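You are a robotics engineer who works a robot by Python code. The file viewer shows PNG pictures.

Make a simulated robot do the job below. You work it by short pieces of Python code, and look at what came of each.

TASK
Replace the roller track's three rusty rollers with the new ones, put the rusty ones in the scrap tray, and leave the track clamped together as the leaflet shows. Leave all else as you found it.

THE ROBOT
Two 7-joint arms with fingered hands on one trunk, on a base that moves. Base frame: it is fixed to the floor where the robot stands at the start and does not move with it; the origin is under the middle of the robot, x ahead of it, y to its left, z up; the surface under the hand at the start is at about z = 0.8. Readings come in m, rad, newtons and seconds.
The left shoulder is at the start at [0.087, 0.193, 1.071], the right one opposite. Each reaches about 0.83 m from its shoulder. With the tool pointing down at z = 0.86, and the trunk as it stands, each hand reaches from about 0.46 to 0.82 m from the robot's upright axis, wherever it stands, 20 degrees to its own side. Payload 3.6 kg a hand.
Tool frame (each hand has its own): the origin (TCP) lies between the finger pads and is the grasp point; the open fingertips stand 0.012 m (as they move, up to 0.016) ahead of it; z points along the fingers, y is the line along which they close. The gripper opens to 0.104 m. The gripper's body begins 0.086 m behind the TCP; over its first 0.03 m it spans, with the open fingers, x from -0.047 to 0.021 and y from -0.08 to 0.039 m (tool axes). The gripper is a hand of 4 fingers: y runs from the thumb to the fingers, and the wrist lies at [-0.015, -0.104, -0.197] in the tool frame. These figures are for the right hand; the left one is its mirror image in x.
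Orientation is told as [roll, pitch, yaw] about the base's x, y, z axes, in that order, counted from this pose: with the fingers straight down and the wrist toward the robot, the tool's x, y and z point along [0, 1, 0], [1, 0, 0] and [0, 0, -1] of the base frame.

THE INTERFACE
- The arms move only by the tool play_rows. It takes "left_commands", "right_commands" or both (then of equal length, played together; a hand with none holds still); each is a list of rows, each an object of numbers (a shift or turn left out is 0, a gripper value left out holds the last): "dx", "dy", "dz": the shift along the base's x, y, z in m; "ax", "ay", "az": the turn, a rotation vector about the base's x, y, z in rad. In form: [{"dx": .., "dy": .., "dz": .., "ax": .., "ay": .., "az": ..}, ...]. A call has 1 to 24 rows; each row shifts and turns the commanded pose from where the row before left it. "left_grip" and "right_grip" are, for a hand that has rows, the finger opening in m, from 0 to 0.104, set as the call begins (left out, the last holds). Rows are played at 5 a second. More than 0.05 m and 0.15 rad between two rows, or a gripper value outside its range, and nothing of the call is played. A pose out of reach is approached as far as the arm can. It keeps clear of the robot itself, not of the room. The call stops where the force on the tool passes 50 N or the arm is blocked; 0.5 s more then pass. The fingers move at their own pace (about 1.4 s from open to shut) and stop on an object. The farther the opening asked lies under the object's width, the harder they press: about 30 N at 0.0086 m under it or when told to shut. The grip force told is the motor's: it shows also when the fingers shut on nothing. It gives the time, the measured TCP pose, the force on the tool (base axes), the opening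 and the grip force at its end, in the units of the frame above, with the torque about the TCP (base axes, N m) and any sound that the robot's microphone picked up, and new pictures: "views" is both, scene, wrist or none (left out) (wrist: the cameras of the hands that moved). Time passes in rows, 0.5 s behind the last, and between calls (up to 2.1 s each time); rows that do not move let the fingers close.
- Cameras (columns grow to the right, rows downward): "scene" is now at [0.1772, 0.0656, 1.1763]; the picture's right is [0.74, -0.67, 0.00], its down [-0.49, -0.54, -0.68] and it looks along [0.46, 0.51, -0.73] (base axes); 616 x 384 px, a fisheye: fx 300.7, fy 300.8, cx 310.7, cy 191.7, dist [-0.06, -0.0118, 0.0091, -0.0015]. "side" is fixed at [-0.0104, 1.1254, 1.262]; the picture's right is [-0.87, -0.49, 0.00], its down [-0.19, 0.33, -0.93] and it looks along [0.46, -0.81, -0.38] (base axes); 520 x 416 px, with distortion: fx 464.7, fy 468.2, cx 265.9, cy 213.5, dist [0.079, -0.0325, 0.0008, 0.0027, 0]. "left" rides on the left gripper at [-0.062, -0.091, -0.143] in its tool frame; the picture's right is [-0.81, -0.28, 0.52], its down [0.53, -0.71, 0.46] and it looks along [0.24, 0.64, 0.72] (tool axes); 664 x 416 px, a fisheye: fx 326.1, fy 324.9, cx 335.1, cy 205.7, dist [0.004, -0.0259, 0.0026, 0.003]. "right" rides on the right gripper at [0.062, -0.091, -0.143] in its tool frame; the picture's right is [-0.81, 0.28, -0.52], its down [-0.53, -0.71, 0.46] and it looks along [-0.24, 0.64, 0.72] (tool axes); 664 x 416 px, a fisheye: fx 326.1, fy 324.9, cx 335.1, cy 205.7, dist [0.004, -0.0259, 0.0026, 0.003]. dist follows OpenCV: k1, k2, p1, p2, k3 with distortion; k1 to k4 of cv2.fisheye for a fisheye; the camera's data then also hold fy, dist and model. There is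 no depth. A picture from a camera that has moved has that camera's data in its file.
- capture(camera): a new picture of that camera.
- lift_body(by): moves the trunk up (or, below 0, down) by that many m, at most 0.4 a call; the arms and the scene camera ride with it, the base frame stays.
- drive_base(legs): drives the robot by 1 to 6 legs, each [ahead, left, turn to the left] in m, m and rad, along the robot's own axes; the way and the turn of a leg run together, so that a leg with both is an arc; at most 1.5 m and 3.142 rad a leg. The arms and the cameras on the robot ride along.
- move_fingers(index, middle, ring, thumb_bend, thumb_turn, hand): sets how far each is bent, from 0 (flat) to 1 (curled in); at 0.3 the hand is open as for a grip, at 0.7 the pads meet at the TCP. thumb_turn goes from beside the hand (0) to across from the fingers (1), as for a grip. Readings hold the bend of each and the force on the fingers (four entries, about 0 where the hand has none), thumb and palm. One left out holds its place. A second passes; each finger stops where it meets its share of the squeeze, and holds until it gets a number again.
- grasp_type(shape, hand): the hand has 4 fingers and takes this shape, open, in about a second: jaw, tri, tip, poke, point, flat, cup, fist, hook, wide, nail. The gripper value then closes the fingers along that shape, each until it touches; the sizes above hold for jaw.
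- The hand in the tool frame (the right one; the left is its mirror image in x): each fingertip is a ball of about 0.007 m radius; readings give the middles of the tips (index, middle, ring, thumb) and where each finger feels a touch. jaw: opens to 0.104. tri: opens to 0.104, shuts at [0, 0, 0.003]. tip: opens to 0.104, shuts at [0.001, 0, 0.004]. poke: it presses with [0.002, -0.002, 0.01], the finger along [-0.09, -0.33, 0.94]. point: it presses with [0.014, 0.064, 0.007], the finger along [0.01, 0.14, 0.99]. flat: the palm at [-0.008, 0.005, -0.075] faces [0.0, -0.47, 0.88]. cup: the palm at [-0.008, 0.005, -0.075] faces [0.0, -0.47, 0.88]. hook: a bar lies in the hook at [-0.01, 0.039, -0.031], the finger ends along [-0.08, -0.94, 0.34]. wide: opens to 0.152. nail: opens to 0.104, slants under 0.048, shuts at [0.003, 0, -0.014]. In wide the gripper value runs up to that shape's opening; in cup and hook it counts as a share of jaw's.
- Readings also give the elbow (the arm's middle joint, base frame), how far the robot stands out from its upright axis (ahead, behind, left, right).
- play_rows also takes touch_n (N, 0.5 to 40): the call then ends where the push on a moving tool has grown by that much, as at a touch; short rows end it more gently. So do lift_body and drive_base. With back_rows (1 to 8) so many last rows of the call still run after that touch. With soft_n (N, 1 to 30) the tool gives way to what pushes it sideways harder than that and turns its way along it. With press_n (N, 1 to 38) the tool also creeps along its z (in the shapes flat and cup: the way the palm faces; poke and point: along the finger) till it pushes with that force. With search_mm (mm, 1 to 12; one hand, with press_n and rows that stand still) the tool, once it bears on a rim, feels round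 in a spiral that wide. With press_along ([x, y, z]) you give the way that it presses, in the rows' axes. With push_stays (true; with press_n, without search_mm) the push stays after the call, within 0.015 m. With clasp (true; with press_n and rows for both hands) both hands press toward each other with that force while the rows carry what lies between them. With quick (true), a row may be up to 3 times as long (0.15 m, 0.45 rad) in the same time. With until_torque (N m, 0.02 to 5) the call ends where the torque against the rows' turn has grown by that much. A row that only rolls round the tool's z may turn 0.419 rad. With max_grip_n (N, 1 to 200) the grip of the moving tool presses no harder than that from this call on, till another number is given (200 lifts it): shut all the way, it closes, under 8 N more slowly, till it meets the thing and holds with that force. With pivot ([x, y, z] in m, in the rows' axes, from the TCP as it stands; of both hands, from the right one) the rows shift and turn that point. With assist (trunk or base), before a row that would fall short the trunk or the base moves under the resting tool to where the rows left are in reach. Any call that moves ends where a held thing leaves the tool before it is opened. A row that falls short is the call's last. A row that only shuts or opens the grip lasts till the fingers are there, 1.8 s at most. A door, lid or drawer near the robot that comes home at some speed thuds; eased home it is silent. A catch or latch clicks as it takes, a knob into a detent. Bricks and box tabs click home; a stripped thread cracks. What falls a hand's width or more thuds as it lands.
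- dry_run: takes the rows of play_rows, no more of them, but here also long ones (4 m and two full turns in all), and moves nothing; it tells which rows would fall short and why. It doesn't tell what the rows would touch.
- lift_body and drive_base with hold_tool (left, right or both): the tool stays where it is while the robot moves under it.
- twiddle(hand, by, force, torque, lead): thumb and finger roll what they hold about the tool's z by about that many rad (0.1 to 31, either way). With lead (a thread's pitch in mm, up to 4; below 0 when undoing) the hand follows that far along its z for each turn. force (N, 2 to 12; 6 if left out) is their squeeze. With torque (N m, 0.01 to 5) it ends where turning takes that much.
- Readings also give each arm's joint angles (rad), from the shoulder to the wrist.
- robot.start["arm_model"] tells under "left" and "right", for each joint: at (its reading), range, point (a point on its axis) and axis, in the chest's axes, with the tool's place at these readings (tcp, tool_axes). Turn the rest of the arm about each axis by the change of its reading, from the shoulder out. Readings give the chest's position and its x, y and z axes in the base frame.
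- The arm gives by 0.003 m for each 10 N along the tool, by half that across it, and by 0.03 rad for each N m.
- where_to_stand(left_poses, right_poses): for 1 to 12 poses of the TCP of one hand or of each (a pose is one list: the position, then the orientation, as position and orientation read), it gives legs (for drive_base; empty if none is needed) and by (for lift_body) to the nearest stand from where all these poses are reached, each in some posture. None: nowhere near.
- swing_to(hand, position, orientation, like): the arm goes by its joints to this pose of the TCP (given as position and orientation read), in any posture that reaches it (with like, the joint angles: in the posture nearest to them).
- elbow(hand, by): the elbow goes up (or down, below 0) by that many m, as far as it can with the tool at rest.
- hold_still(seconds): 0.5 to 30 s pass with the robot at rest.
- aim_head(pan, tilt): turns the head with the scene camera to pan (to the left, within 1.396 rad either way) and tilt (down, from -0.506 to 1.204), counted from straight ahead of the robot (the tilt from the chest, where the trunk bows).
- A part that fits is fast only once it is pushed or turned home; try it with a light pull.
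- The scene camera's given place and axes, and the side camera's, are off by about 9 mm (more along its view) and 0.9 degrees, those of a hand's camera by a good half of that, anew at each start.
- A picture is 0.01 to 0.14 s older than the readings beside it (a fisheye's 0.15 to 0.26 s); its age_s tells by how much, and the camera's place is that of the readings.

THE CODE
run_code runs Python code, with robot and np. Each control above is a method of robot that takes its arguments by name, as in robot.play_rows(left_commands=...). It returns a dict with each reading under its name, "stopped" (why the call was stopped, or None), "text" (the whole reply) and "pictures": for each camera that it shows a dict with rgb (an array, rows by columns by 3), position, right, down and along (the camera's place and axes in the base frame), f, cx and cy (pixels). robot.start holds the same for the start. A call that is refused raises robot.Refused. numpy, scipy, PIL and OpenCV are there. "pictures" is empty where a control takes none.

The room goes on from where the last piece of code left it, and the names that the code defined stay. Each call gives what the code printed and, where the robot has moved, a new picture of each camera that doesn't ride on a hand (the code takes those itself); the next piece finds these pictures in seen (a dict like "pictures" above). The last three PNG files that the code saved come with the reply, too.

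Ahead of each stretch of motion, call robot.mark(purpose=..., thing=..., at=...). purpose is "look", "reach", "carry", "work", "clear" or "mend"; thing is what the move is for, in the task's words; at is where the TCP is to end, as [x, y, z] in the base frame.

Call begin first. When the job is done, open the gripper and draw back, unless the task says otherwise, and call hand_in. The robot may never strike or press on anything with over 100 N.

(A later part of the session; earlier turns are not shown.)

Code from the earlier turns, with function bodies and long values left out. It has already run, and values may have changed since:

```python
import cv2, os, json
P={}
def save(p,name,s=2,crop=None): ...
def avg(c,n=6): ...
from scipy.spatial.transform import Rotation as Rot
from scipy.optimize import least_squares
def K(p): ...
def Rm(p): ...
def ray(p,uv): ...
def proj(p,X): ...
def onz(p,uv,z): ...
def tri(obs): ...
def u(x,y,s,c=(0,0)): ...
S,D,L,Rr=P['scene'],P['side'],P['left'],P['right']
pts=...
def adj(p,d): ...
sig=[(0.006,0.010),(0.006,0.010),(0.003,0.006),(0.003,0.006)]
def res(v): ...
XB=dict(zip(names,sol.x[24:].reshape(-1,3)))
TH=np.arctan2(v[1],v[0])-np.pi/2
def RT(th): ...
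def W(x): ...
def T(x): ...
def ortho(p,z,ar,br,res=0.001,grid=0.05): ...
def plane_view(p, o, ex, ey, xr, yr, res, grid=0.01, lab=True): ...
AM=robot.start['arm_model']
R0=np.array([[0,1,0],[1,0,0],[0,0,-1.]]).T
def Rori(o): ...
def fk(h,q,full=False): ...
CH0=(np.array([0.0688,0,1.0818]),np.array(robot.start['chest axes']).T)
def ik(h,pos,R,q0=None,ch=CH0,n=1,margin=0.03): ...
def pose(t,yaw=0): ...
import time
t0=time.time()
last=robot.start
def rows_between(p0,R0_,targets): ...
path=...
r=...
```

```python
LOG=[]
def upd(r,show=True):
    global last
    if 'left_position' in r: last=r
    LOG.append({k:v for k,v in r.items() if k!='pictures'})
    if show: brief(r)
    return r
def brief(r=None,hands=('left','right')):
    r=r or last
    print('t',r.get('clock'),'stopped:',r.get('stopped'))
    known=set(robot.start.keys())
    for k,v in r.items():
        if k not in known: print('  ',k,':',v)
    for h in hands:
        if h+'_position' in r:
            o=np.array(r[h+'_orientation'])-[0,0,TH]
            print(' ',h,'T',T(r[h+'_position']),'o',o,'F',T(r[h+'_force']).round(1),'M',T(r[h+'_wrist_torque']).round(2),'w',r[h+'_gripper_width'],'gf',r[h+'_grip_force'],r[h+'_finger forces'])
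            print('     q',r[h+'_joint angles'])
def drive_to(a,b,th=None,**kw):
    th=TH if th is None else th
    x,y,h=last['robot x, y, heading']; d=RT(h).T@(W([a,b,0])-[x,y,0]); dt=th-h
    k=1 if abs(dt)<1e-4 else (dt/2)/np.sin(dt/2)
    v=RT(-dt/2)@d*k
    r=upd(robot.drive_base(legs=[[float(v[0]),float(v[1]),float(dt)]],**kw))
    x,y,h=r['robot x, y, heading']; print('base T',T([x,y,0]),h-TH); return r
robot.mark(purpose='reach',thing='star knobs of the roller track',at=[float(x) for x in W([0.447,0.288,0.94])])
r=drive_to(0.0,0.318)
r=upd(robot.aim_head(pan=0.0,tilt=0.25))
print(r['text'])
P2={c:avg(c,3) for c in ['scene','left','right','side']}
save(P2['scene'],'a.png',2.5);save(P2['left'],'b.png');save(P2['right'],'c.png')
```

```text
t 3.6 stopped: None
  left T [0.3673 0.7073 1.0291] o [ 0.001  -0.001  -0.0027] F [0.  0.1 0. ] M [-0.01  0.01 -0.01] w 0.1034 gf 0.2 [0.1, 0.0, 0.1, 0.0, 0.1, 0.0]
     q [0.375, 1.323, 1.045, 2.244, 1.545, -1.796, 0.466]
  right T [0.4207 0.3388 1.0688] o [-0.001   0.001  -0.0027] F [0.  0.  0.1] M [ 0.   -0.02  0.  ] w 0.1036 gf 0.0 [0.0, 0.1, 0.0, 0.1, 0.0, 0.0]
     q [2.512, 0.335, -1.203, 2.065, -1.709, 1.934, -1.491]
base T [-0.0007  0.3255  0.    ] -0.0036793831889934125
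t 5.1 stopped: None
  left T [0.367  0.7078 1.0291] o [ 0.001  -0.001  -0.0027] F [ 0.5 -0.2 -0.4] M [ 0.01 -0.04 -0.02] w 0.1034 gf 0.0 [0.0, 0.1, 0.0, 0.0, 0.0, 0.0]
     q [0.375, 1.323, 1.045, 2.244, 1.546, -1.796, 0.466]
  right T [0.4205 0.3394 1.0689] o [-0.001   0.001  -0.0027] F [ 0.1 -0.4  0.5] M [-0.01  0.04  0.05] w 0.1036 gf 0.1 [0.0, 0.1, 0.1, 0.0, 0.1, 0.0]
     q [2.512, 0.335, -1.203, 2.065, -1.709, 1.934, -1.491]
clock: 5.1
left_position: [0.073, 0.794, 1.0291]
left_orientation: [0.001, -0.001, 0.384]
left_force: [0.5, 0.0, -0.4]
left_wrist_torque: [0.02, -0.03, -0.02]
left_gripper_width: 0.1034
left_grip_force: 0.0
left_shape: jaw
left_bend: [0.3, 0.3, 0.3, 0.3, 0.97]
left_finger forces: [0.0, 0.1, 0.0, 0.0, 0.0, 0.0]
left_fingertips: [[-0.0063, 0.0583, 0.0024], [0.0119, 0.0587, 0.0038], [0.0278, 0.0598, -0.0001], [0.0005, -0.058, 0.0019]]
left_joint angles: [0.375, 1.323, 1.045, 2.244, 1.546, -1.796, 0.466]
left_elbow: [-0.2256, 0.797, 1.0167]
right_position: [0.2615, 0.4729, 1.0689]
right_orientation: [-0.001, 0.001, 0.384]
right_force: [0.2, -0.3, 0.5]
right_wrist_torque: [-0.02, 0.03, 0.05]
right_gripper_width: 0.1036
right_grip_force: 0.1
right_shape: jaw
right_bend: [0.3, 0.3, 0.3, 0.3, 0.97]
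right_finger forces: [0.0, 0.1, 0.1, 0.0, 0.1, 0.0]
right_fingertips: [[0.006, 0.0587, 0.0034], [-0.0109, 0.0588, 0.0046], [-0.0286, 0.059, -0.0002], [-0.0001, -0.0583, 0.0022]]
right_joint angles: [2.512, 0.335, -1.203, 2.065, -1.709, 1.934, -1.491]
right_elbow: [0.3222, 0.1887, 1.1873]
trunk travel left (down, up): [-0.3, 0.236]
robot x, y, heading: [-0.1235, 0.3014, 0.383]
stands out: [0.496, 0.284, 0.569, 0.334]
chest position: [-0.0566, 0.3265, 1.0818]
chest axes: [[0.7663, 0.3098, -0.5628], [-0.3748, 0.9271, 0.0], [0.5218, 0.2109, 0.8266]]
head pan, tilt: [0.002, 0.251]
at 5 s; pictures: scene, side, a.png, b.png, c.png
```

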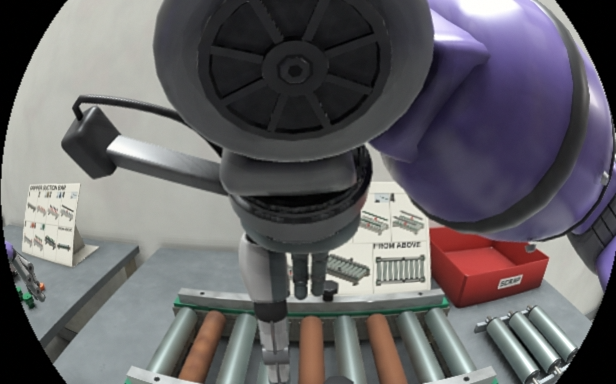

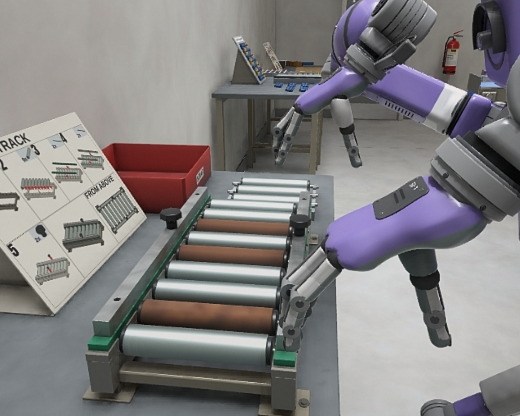

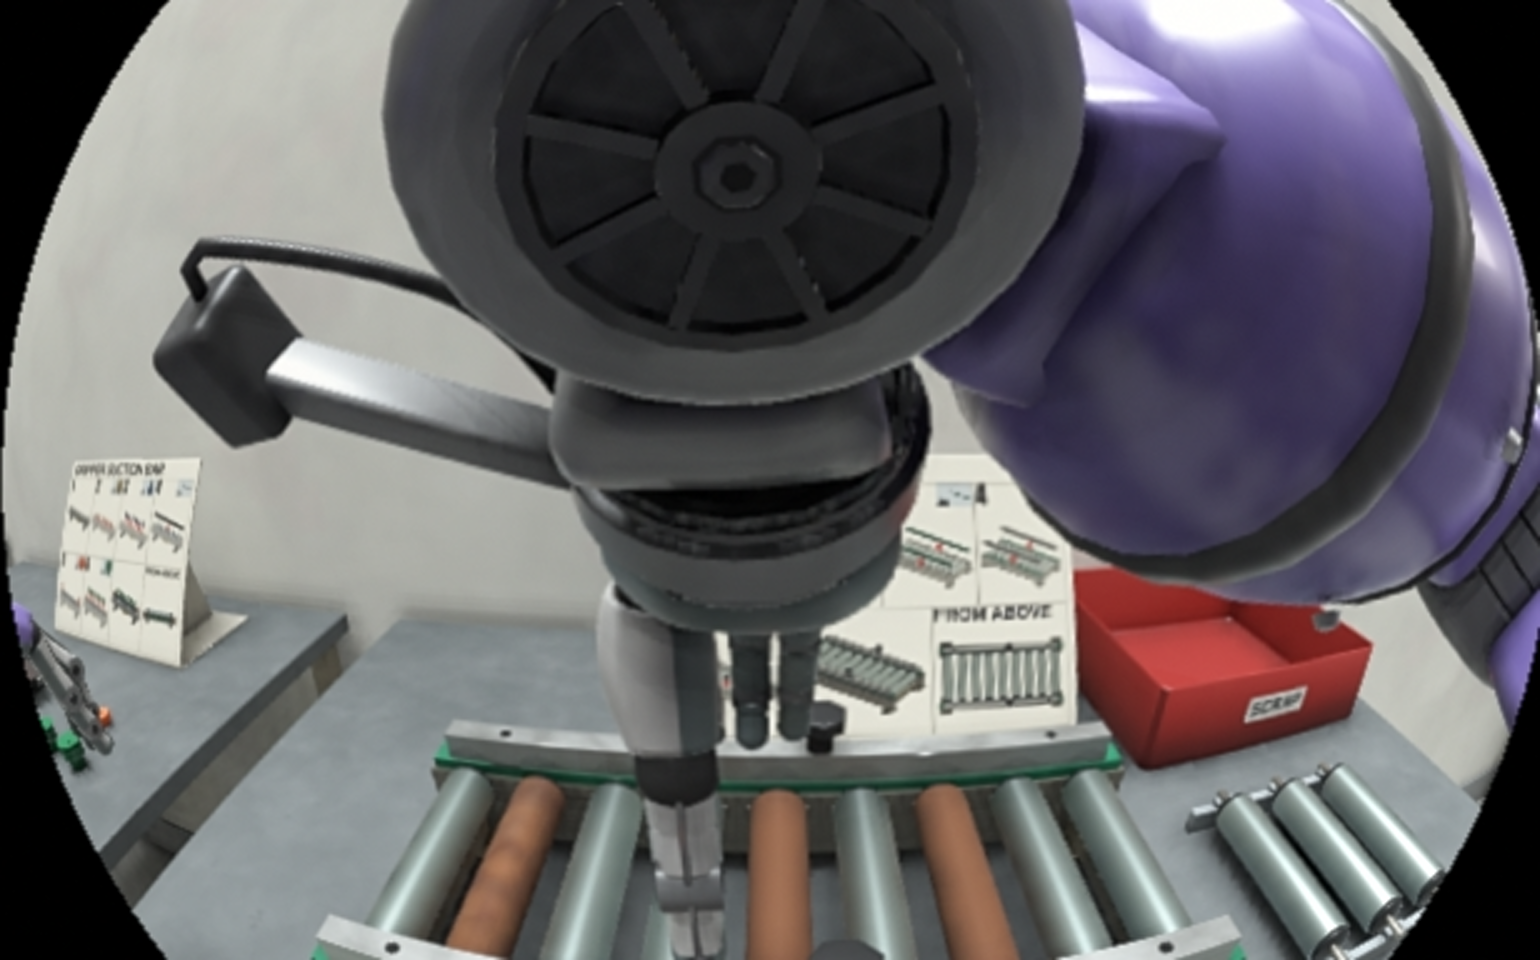

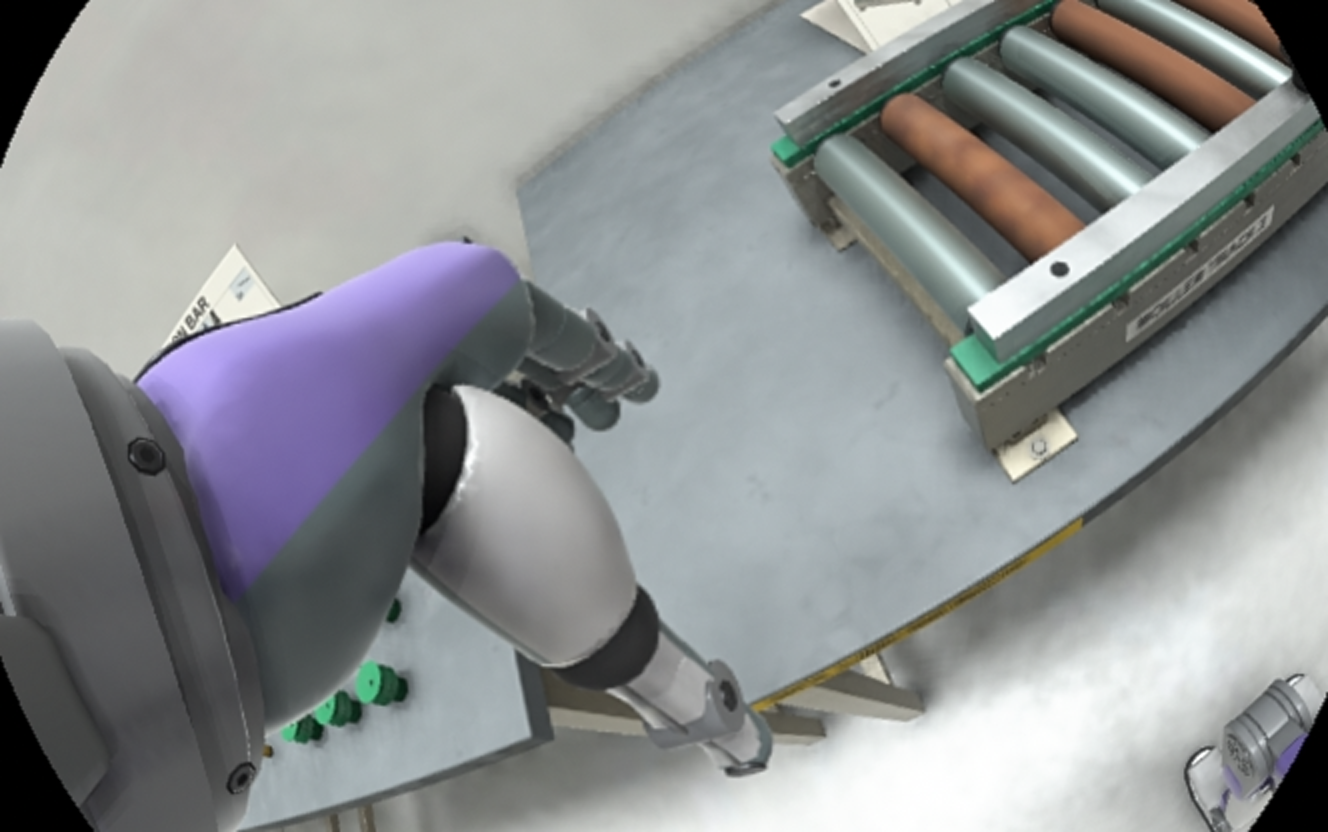

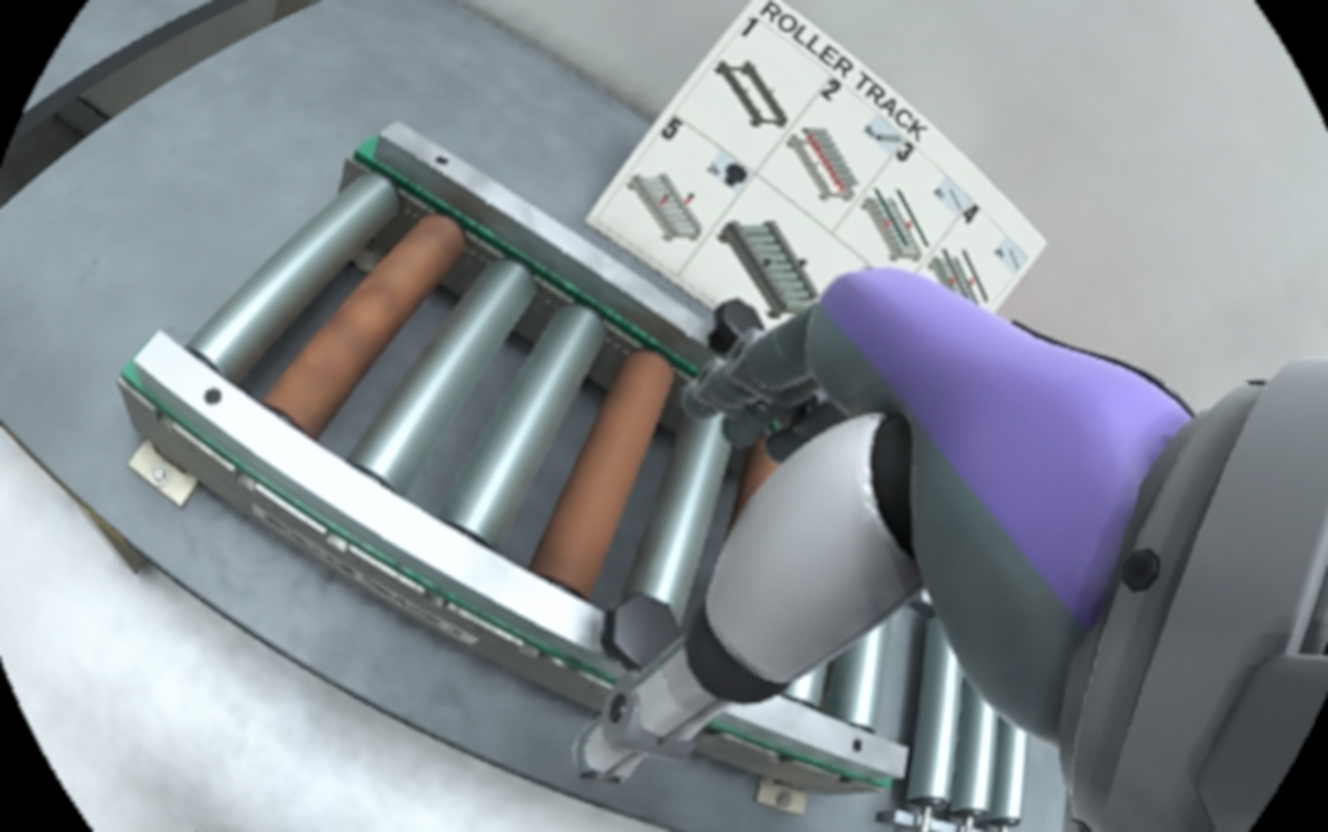

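```python
def blob(p,uv,r=7):
    g=p['rgb'].astype(float).mean(2); x,y=int(round(uv[0])),int(round(uv[1]))
    s=8; x0,y0=max(x-r,0),max(y-r,0); pa=g[y0:y+r+1,x0:x+r+1]
    pa=cv2.resize(pa,None,fx=s,fy=s,interpolation=cv2.INTER_CUBIC)
    cx,cy=int((uv[0]-x0+.5)*s),int((uv[1]-y0+.5)*s)
    loc=pa[max(cy-16,0):cy+16,max(cx-16,0):cx+16]; mn=loc.min(); iy,ix=np.unravel_index(loc.argmin(),loc.shape); iy+=max(cy-16,0); ix+=max(cx-16,0)
    for fr in [0.5,0.4,0.3,0.2]:
        th=mn+fr*(np.percentile(pa,75)-mn)
        n,lab=cv2.connectedComponents((pa<th).astype(np.uint8)); m=lab==lab[iy,ix]
        if not(m[0].any() or m[-1].any() or m[:,0].any() or m[:,-1].any()): break
    else: return np.array(uv)
    hull=cv2.convexHull(np.argwhere(m)[:,::-1].astype(np.int32)); M=cv2.moments(hull)
    return np.array([(M['m10']/M['m00']+.5)/s-.5+x0,(M['m01']/M['m00']+.5)/s-.5+y0])
for c in P: P[c]['cam']=c; P2[c]['cam']=c
S2,L2,R2=P2['scene'],P2['left'],P2['right']
OBS={k:list(v) for k,v in pts.items() if k not in('tray FL top',)}
OBS['near hole R']+=[(S2,u(1165,947,2.5)),(R2,u(857,745,2))]
OBS['far hole R']+=[(S2,u(1050,735,2.5))]
OBS['near hole L']+=[(S2,u(392,947,2.5)),(L2,u(1060,268,2)),(R2,u(213,396,2))]
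OBS['far hole L']+=[(S2,u(505,734,2.5)),(L2,u(835,83,2)),(R2,u(441,160,2))]
for k in ['near hole R','far hole R','near hole L','far hole L']:
    n=[(p,blob(p,uv)) for p,uv in OBS[k]]; print(k,[np.round(a[1]-b[1],1).tolist() for a,b in zip(n,OBS[k])]); OBS[k]=n
OBS['foot bolt']+=[(R2,u(782,797,2))]
OBS['foot bolt L']=[(D,u(912,1208,3)),(L2,u(1038,447,2)),(R2,u(159,474,2))]
OBS['leaf TR']+=[(R2,u(1048,242,2))]
OBS['leaf BL']=[(D,u(160,947,3)),(L2,u(868,55,2)),(R2,u(586,219,2))]
OBS['tray NL top']+=[(S2,u(1166,690,2.5))]
OBS['tray NR top']+=[(S2,u(1371,648,2.5))]
CN=['scene','side','left','right']
CAL={c:np.zeros(6) for c in CN}
def cal(p,d=None,e=None):
    d=CAL[p['cam']] if d is None else d
    R=Rm(p); q=dict(p)
    q['position']=np.array(p['position'])+d[:3]@R
    R=Rot.from_rotvec(d[3:]).as_matrix().T@R
    q['right'],q['down'],q['along']=R
    return q if e is None else adj(q,e)
def bundle(OBS,show=True):
    global XB
    names=list(OBS); pics=[]
    for k in names:
        for p,uv in OBS[k]:
            if not any(p is q for q in pics): pics.append(p)
    idx=[[(n,uv) for n,k in enumerate(names) for q,uv in OBS[k] if q is p] for p in pics]
    X0=np.array([tri([(cal(p),uv) for p,uv in OBS[k]])[0] if len(OBS[k])>1 else XB[k] for k in names]); npc=len(pics)
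    wt=np.array([0.35 if 'hole' in k else 0.8 for k in names])
    def res(v):
        X=v[24+6*npc:].reshape(-1,3); r=[]
        for i,p in enumerate(pics):
            j=CN.index(p['cam']); q=cal(p,v[6*j:6*j+6],v[24+6*i:30+6*i])
            ii=[n for n,_ in idx[i]]
            r.append(((proj(q,X[ii])-np.array([uv for _,uv in idx[i]]))/wt[ii][:,None]).ravel())
            r.append(v[24+6*i:30+6*i]/([4e-4]*3+[1e-3]*3))
        for j in range(4): r.append(v[6*j:6*j+6]/([sig[j][0]]*3+[sig[j][1]]*3))
        hz=np.array([X[names.index(k)][2] for k in ['near hole R','far hole R','near hole L','far hole L']]); r.append((hz-hz.mean())/0.0002)
        return np.concatenate(r)
    sol=least_squares(res,np.r_[np.concatenate([CAL[c] for c in CN]),np.zeros(6*npc),X0.ravel()],loss='soft_l1',x_scale=1e-3)
    for j,c in enumerate(CN): CAL[c]=sol.x[6*j:6*j+6]
    XB=dict(zip(names,sol.x[24+6*npc:].reshape(-1,3)))
    C=np.linalg.inv(sol.jac.T@sol.jac); sd=np.sqrt(np.diag(C))[24+6*npc:].reshape(-1,3)
    if show:
        print(CAL,np.std(sol.fun))
        for k,s in zip(names,sd): print(k,T(XB[k]),(s*1000).round(1),[np.round(proj(cal(p),XB[k])-uv,1).tolist() for p,uv in OBS[k]])
bundle(OBS)
v=(XB['near hole L']-XB['near hole R']+XB['far hole L']-XB['far hole R']); print(np.degrees(np.arctan2(v[1],v[0])-np.pi/2),np.degrees(TH))
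def top(p,a,b,z,r=0.04,res=0.0002): return plane_view(cal(p),[0,0,z],[0,-1,0],[1,0,0],(-b-r,-b+r),(a-r,a+r),res)
save(np.vstack([np.hstack([top(p,0.447,0.288,0.944) for p in [S,D,L,R2]]),np.hstack([top(p,0.683,0.288,0.944) for p in [S,D,S2,R2]])]),'a.png',1)
```

```text
near hole R [[-0.1, 0.1], [0.1, -0.0], [-0.3, 0.2], [0.1, 0.1], [0.3, 0.0], [-0.1, 0.0]]
far hole R [[0.3, 0.0], [-0.1, 0.4], [-0.0, 0.1], [-0.3, 0.5], [0.3, -0.4]]
near hole L [[0.3, 0.1], [-0.1, -0.0], [-0.1, 0.2], [-0.4, 0.5], [-0.3, -0.0]]
far hole L [[0.0, 0.0], [0.0, -0.1], [-0.0, 0.1], [0.1, -0.3], [-0.3, 0.2], [0.1, 0.1]]
{'scene': array([ 0.0044,  0.0008,  0.0027,  0.0026, -0.0017, -0.0048]), 'side': array([ 0.0068, -0.0052, -0.0012, -0.0054, -0.0009, -0.0021]), 'left': array([ 0.0024, -0.001 ,  0.0025, -0.0067, -0.0007, -0.0033]), 'right': array([ 0.001 , -0.005 , -0.0021,  0.0012, -0.0007,  0.0017])} 0.6160774510636292
near hole R [0.448  0.1074 0.9148] [1.8 1.6 2.3] [[-0.2, 0.1], [0.1, 0.0], [0.1, 0.3], [0.4, -0.2], [0.1, -0.1], [-0.2, -0.2]]
far hole R [0.6838 0.1088 0.9148] [2.2 1.9 2.3] [[0.0, -0.1], [-0.1, 0.1], [-0.0, 0.2], [0.3, -0.0], [0.1, 0.1]]
near hole L [0.4457 0.5267 0.9147] [2.1 1.6 2.3] [[0.0, -0.0], [0.1, -0.1], [0.1, 0.1], [-0.2, -0.5], [-0.5, 0.1]]
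far hole L [0.681  0.528  0.9148] [2.5 1.8 2.3] [[0.3, -0.8], [0.1, 0.1], [0.0, 0.3], [-0.0, 0.3], [0.2, -0.1], [-0.1, -0.4]]
near knob [0.4465 0.286  0.9446] [2.2 2.5 2.5] [[-0.1, 0.2], [-0.2, -0.2]]
far knob [0.6826 0.288  0.945 ] [2.7 2.4 2.6] [[-0.0, 0.1], [-0.1, -0.1]]
foot bolt [0.4235 0.0675 0.8048] [1.9 1.8 2.8] [[0.3, 0.1], [0.3, 0.4], [-0.6, 0.3], [-0.0, -0.2], [0.4, 0.6]]
new1 near [ 0.4232 -0.0842  0.8296] [2.1 1.9 3.4] [[0.0, -0.7], [-0.1, 0.5], [0.4, 0.4]]
new2 near [ 0.4237 -0.1537  0.8294] [2.3 2.  3.5] [[0.2, -0.4], [-0.1, 0.5], [0.2, 0.2]]
new3 near [ 0.4242 -0.2243  0.8275] [2.7 2.4 3.9] [[-0.4, -0.2], [-0.5, -0.0], [0.4, 0.7]]
new1 far [ 0.6722 -0.0819  0.8272] [3.4 2.2 3.7] [[-0.4, 0.6], [-0.1, -0.3], [0.2, -0.1]]
tray NL top [ 0.7587 -0.0408  0.8984] [3.1 2.3 2.8] [[1.2, -0.3], [0.3, 0.3], [-1.0, 0.1], [-0.1, 1.2], [0.1, -0.3]]
tray NR top [ 0.7764 -0.3677  0.9015] [5.4 3.2 3.7] [[-0.1, 0.7], [-0.5, -0.8], [-0.4, 0.5], [0.3, -2.1]]
tray FR top [ 1.0883 -0.3547  0.8975] [5.7 3.3 3.5] [[-0.3, 0.2], [0.2, 0.5], [0.6, -0.4]]
tray NL bot [ 0.7636 -0.0423  0.8031] [4.2 2.4 4.1] [[-0.3, 0.5], [-0.2, -0.2], [0.2, -0.0]]
leaf BR [0.8508 0.0036 0.8044] [3.4 2.4 3.1] [[-0.4, 0.1], [-0.4, -0.3], [-0.0, -0.2], [0.1, 0.4]]
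leaf TR [0.9989 0.0035 1.063 ] [3.9 2.5 2.6] [[-0.1, -0.0], [0.0, 0.1], [-0.0, -0.1], [-0.3, -0.2]]
foot bolt L [0.4206 0.5669 0.8057] [2.2 1.8 2.7] [[-0.2, -0.1], [0.1, 0.0], [-0.3, -0.1]]
leaf BL [0.8536 0.4236 0.8044] [3.9 2.4 3.5] [[-0.5, -0.8], [4.0, 2.1], [-0.4, -0.6]]
22.50469217936227 22.155096681451237
at 5 s; pictures: a.png
```

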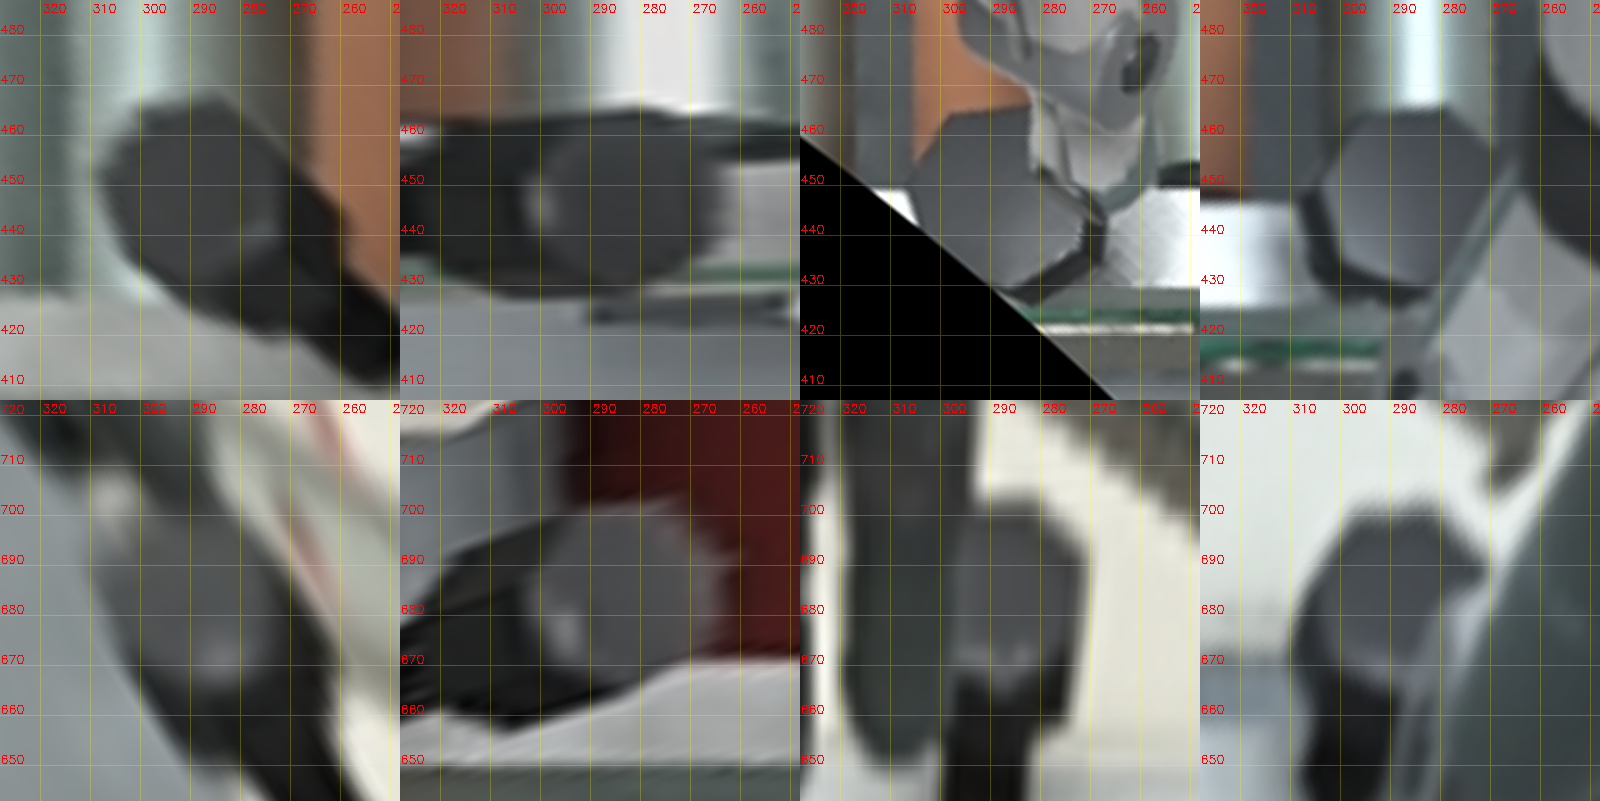

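```python
TH=np.radians(22.5)
for k in ['near hole R','far hole R','near hole L','far hole L','near knob','far knob']: print(k,T(XB[k]))
def Ry(yaw,pitch=0,roll=0): return RT(TH+yaw)@Rot.from_euler('xy',[roll,pitch]).as_matrix()@R0
def cur(h): return np.array(last[h+'_position']),Rori(last[h+'_orientation'])
def curve(p0,Rs,wps,blend):
    # wps: list of (pos_world,R); returns dense samples with rounded corners
    P_=[np.array(p0)]+[np.array(w[0],float) for w in wps]; RR=[Rs]+[w[1] for w in wps]
    rv=[Rot.from_matrix(R@Rs.T).as_rotvec() for R in RR]
    V=[np.r_[p,w/3] for p,w in zip(P_,rv)]
    out=[V[0]]
    for i in range(1,len(V)-1):
        a,b,c=V[i-1],V[i],V[i+1]; la,lc=np.linalg.norm(b-a),np.linalg.norm(c-b)
        r=min(blend,la*(0.5 if i>1 else 0.9),lc*(0.5 if i<len(V)-2 else 0.9))
        if r<1e-5: out.append(b); continue
        s=b+(a-b)/la*r; e=b+(c-b)/lc*r
        for t in np.linspace(0,1,12): out.append((1-t)**2*s+2*t*(1-t)*b+t*t*e)
    out.append(V[-1]); out=np.array(out)
    s=np.r_[0,np.cumsum(np.linalg.norm(np.diff(out,axis=0),axis=1))]
    return out,s
def mkrows(paths,step=0.035,blend=0.04,n=None,hold=0,ease=True):
    cs={h:curve(*cur(h),w,blend) for h,w in paths.items()}
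    Lm=max(s[-1] for _,s in cs.values())
    if n is None: n=int(min(24-hold,max(2,np.ceil(Lm/step*(1.3 if ease else 1))+ (1 if ease else 0))))
    v=np.ones(n)
    if ease:
        k=min(3,n//2)
        for i in range(k): v[i]=v[-1-i]=(i+0.7)/(k+0.7)
    f=np.r_[0,np.cumsum(v)]/v.sum(); res={}
    for h,(out,s) in cs.items():
        p0,Rs=cur(h)
        Vv=np.stack([np.interp(f*s[-1],s,out[:,j]) for j in range(6)],1)
        tg=[(x[:3],Rot.from_rotvec(x[3:]*3).as_matrix()@Rs) for x in Vv[1:]]
        res[h+'_commands']=rows_between(p0,Rs,tg)+[dict(dx=0.0)]*hold
    return res
def tp(a,b,z,yaw=0,pitch=0,roll=0): return (W([a,b,z]),Ry(yaw,pitch,roll))
def dry(paths,**kw):
    r=robot.dry_run(**mkrows(paths,**kw)); t=[l for l in r['text'].split('\n') if 'fingertips' not in l]; print('DRY',t); return r
def go(paths,step=0.035,blend=0.04,n=None,hold=0,ease=True,show=True,check=True,**kw):
    rows=mkrows(paths,step,blend,n,hold,ease)
    if check:
        t=robot.dry_run(**rows)['text']
        if 'would fall short' in t: raise RuntimeError(t)
    r=robot.play_rows(**rows,**kw); upd(r,False)
    if show: brief(r,tuple(paths))
    return r
def mark(purpose,thing,t): robot.mark(purpose=purpose,thing=thing,at=[round(float(x),4) for x in W(t)])
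def snap(c,n=2):
    p=avg(c,n); p['cam']=c; p['state']={k:v for k,v in last.items() if k not in('pictures','text','arm_model')}; return p
KN=T(XB['near knob']); KF=T(XB['far knob'])
for yaw in [0,0.3,0.6,0.9]:
    print(yaw); dry({'right':[tp(KN[0],KN[1],0.98,yaw),tp(KN[0],KN[1],0.935,yaw),tp(KN[0],KN[1],0.99,yaw),tp(0.48,0.0,0.97,0),tp(0.48,0.0,0.825,0)]},blend=0.005)
```

```text
near hole R [0.4487 0.1047 0.9148]
far hole R [0.6844 0.1047 0.9148]
near hole L [0.4488 0.524  0.9147]
far hole L [0.6841 0.5239 0.9148]
near knob [0.4482 0.2833 0.9446]
far knob [0.6843 0.2839 0.945 ]
0
DRY ['every row is in reach']
0.3
DRY ['every row is in reach']
0.6
DRY ['every row is in reach']
0.9
DRY ['every row is in reach']
at 5 s; pictures: scene, side
```

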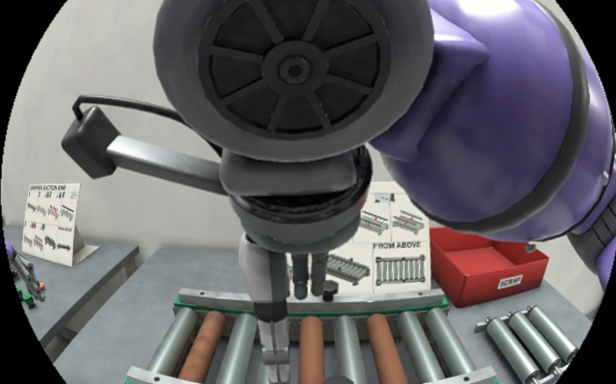

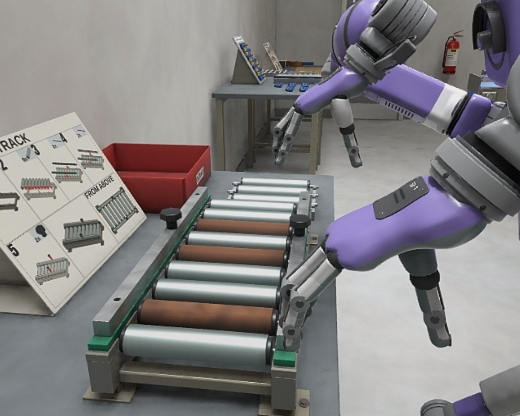

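```python
mark('reach','near clamp knob',[KN[0],KN[1],0.972])
r=upd(robot.grasp_type(shape='tip',hand='right'),False); print(r['right_fingertips'],r['right_bend'],r['right_gripper_width'])
r=go({'right':[tp(KN[0],KN[1],0.972,0.5)]},right_grip=0.056)
print(r['right_fingertips'],r['right_bend'])
r=upd(robot.aim_head(pan=0.0,tilt=0.68),False)
R3=snap('right');S3=snap('scene');D3=snap('side');L3=snap('left')
def draw(p,pts_w,col=(255,0,0),s=2,im=None,crop=None,r=3):
    q=cal(p); c=crop or (0,0,p['rgb'].shape[1],p['rgb'].shape[0])
    if im is None: im=cv2.resize(p['rgb'][c[1]:c[3],c[0]:c[2]],None,fx=s,fy=s,interpolation=cv2.INTER_CUBIC)
    for uv in proj(q,np.array(pts_w).reshape(-1,3)):
        cv2.circle(im,(int(round((uv[0]-c[0]+.5)*s)),int(round((uv[1]-c[1]+.5)*s))),r,col,1)
    return im
def tips(h,st=None):
    st=st or last
    return np.array(st[h+'_fingertips'])@Rori(st[h+'_orientation']).T+st[h+'_position']
print(T(tips('right')))
pp=list(tips('right'))+[XB[k] for k in XB]
save(draw(R3,pp),'a.png',1);save(draw(S3,pp,s=2.5),'b.png',1);save(draw(D3,pp,s=5,crop=(150,60,420,280)),'c.png',1)
```

```text
[[0.0003, 0.0574, 0.0015], [-0.0079, -0.0035, -0.0416], [-0.0248, -0.0081, -0.0496], [-0.0001, -0.0583, 0.0022]] [0.31, 0.9, 0.92, 0.3, 0.97] 0.0975
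t 8.3 stopped: None
   right joints allow a turn about the tool's z of : [5.585, -0.524]
  right T [0.4498 0.2844 0.9715] o [-0.001  -0.001   0.5053] F [-0.4 -0.6 -0.2] M [ 0.01 -0.   -0.01] w 0.0569 gf 0.0 [0.0, 0.0, 0.0, 0.0, 0.0, 0.0]
     q [2.29, 0.74, -1.335, 2.271, -1.854, 1.422, -2.098]
[[0.0008, 0.0355, 0.005], [-0.0088, -0.0043, -0.0471], [-0.0252, -0.0069, -0.0568], [0.0003, -0.0364, 0.0035]] [0.48, 0.93, 0.95, 0.47, 1.0]
[[0.4802 0.3024 0.9666]
 [0.4498 0.2749 1.0187]
 [0.4554 0.2592 1.0284]
 [0.4174 0.2673 0.9681]]
at 10 s; pictures: scene, side, a.png, b.png, c.png
```

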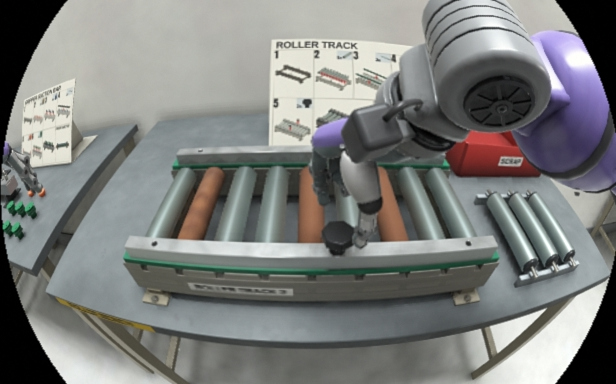

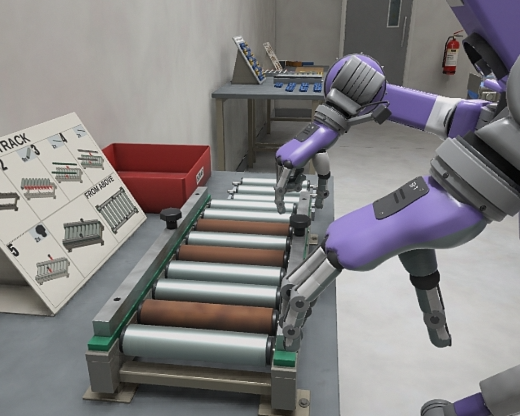

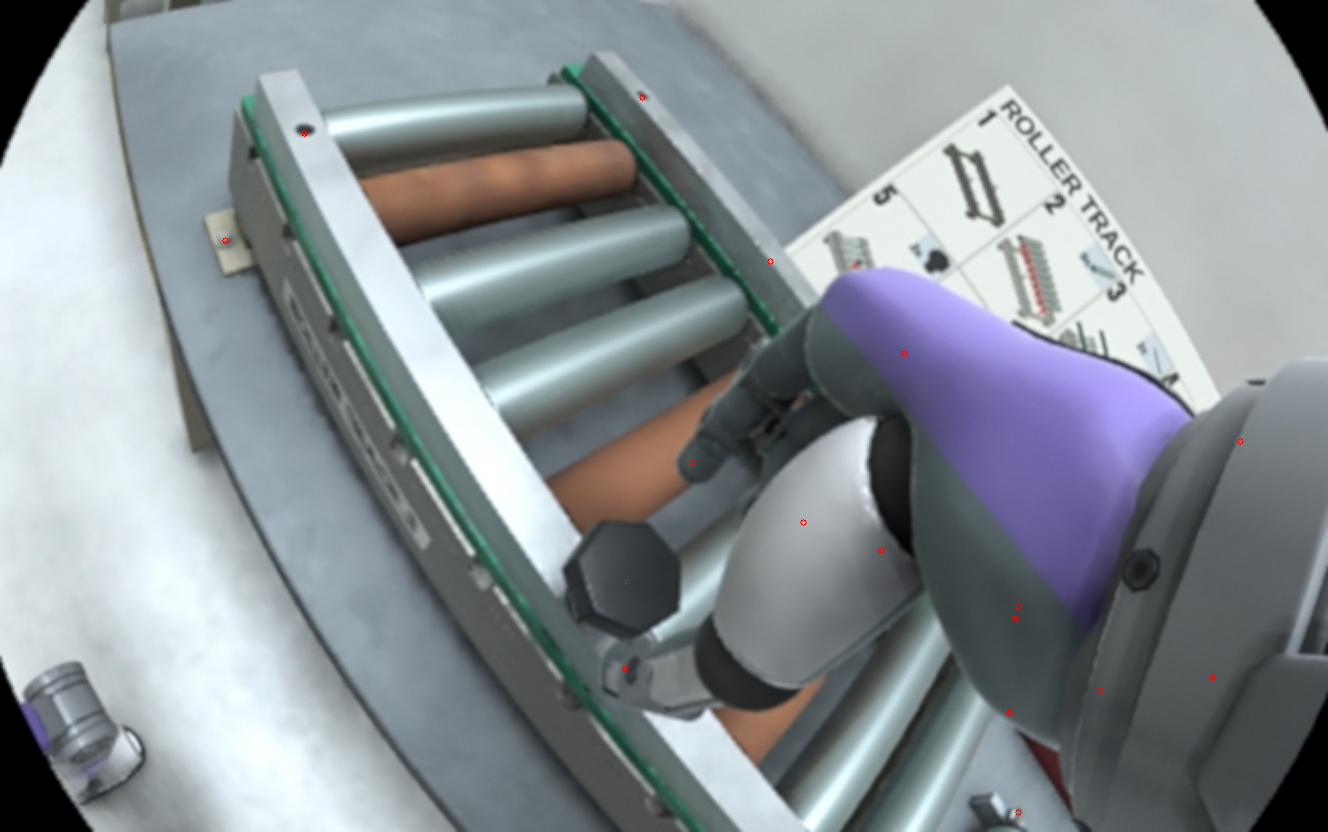

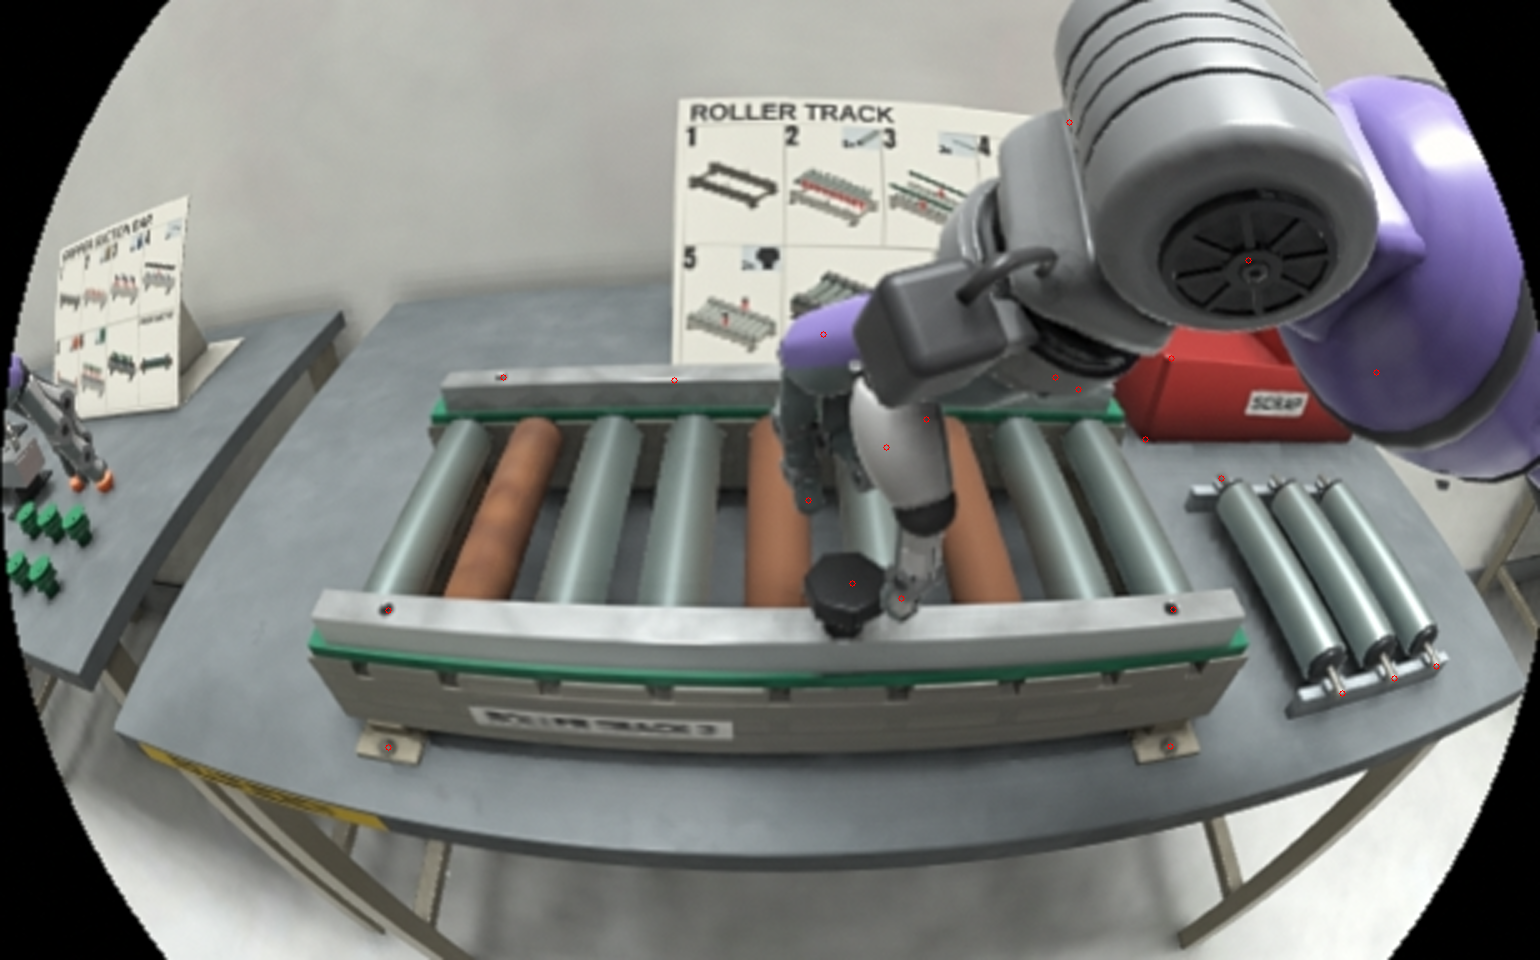

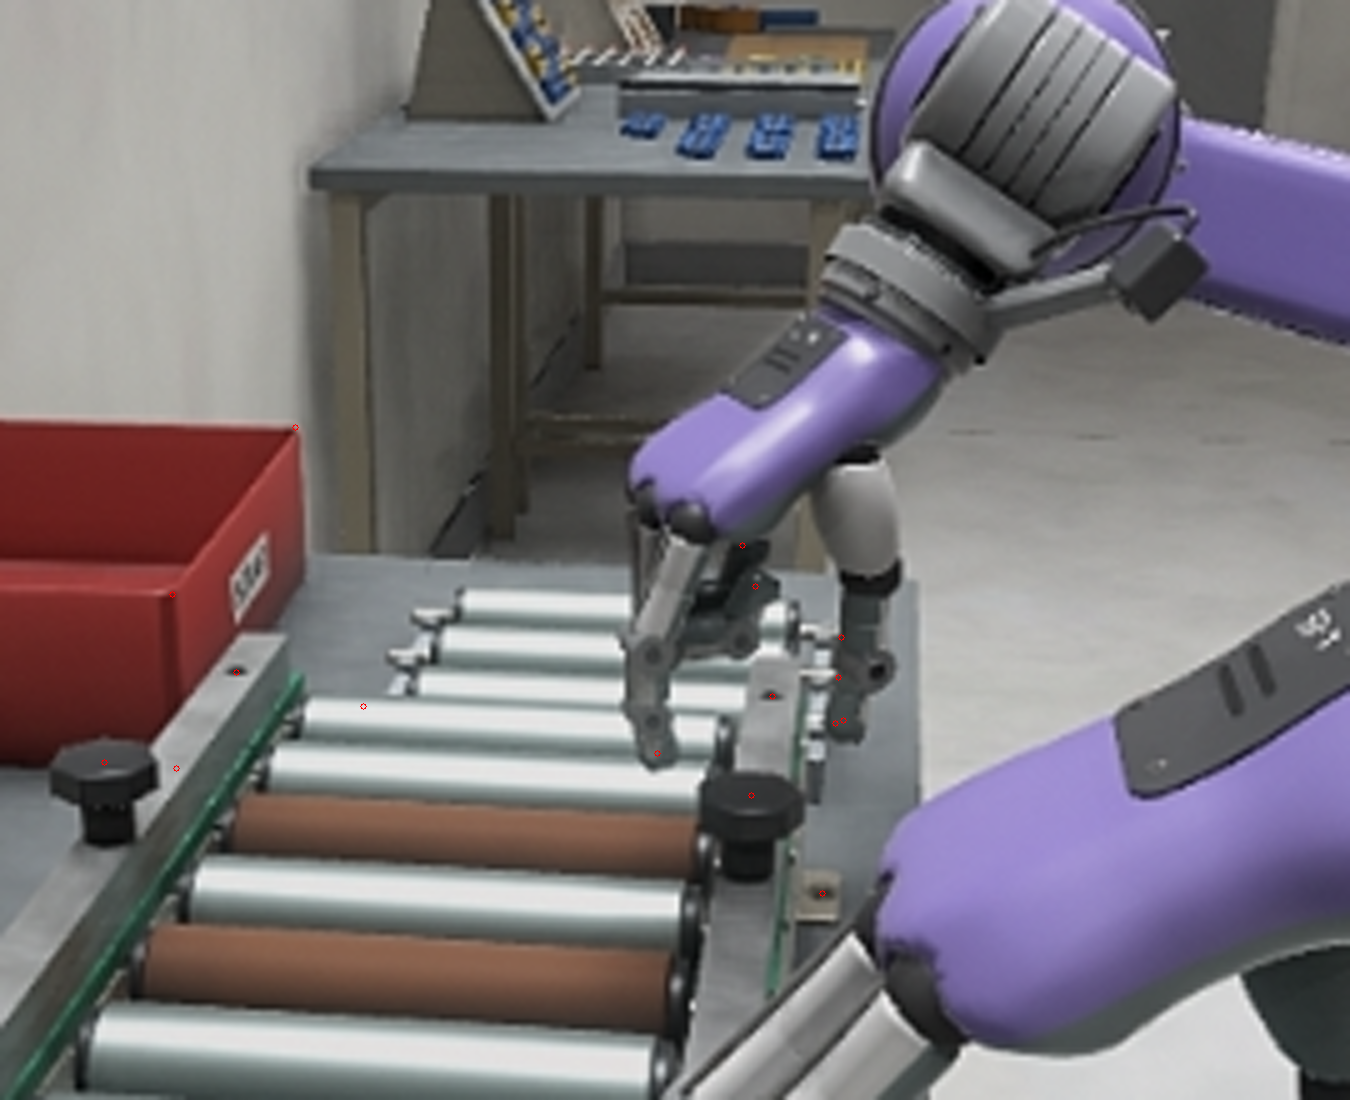

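```python
def addhole(p,ks):
    for k in ks:
        uv0=proj(cal(p),XB[k]); uv=blob(p,uv0); print(k,(uv-uv0).round(1)); OBS[k].append((p,uv))
addhole(S3,['near hole R','near hole L','far hole L']); addhole(R3,['near hole L','far hole L'])
save(draw(R3,[XB['near knob']],s=10,crop=(265,215,365,365)),'a.png',1)
save(draw(S3,[XB['near knob']],s=14,crop=(305,195,385,275)),'b.png',1)
save(np.hstack([plane_view(cal(D3),[0,0.283,0],[-1,0,0],[0,0,1],(-a-0.04,-a+0.04),(0.89,0.97),0.0001,grid=0.005) for a in [0.448,0.684]]),'c.png',1)
```

```text
near hole R [-0.6 -0. ]
near hole L [-0.5 -0.1]
far hole L [-0.7  0.4]
near hole L [ 0.6 -1.6]
far hole L [ 0.2 -0.8]
at 10 s; pictures: a.png, b.png, c.png
```

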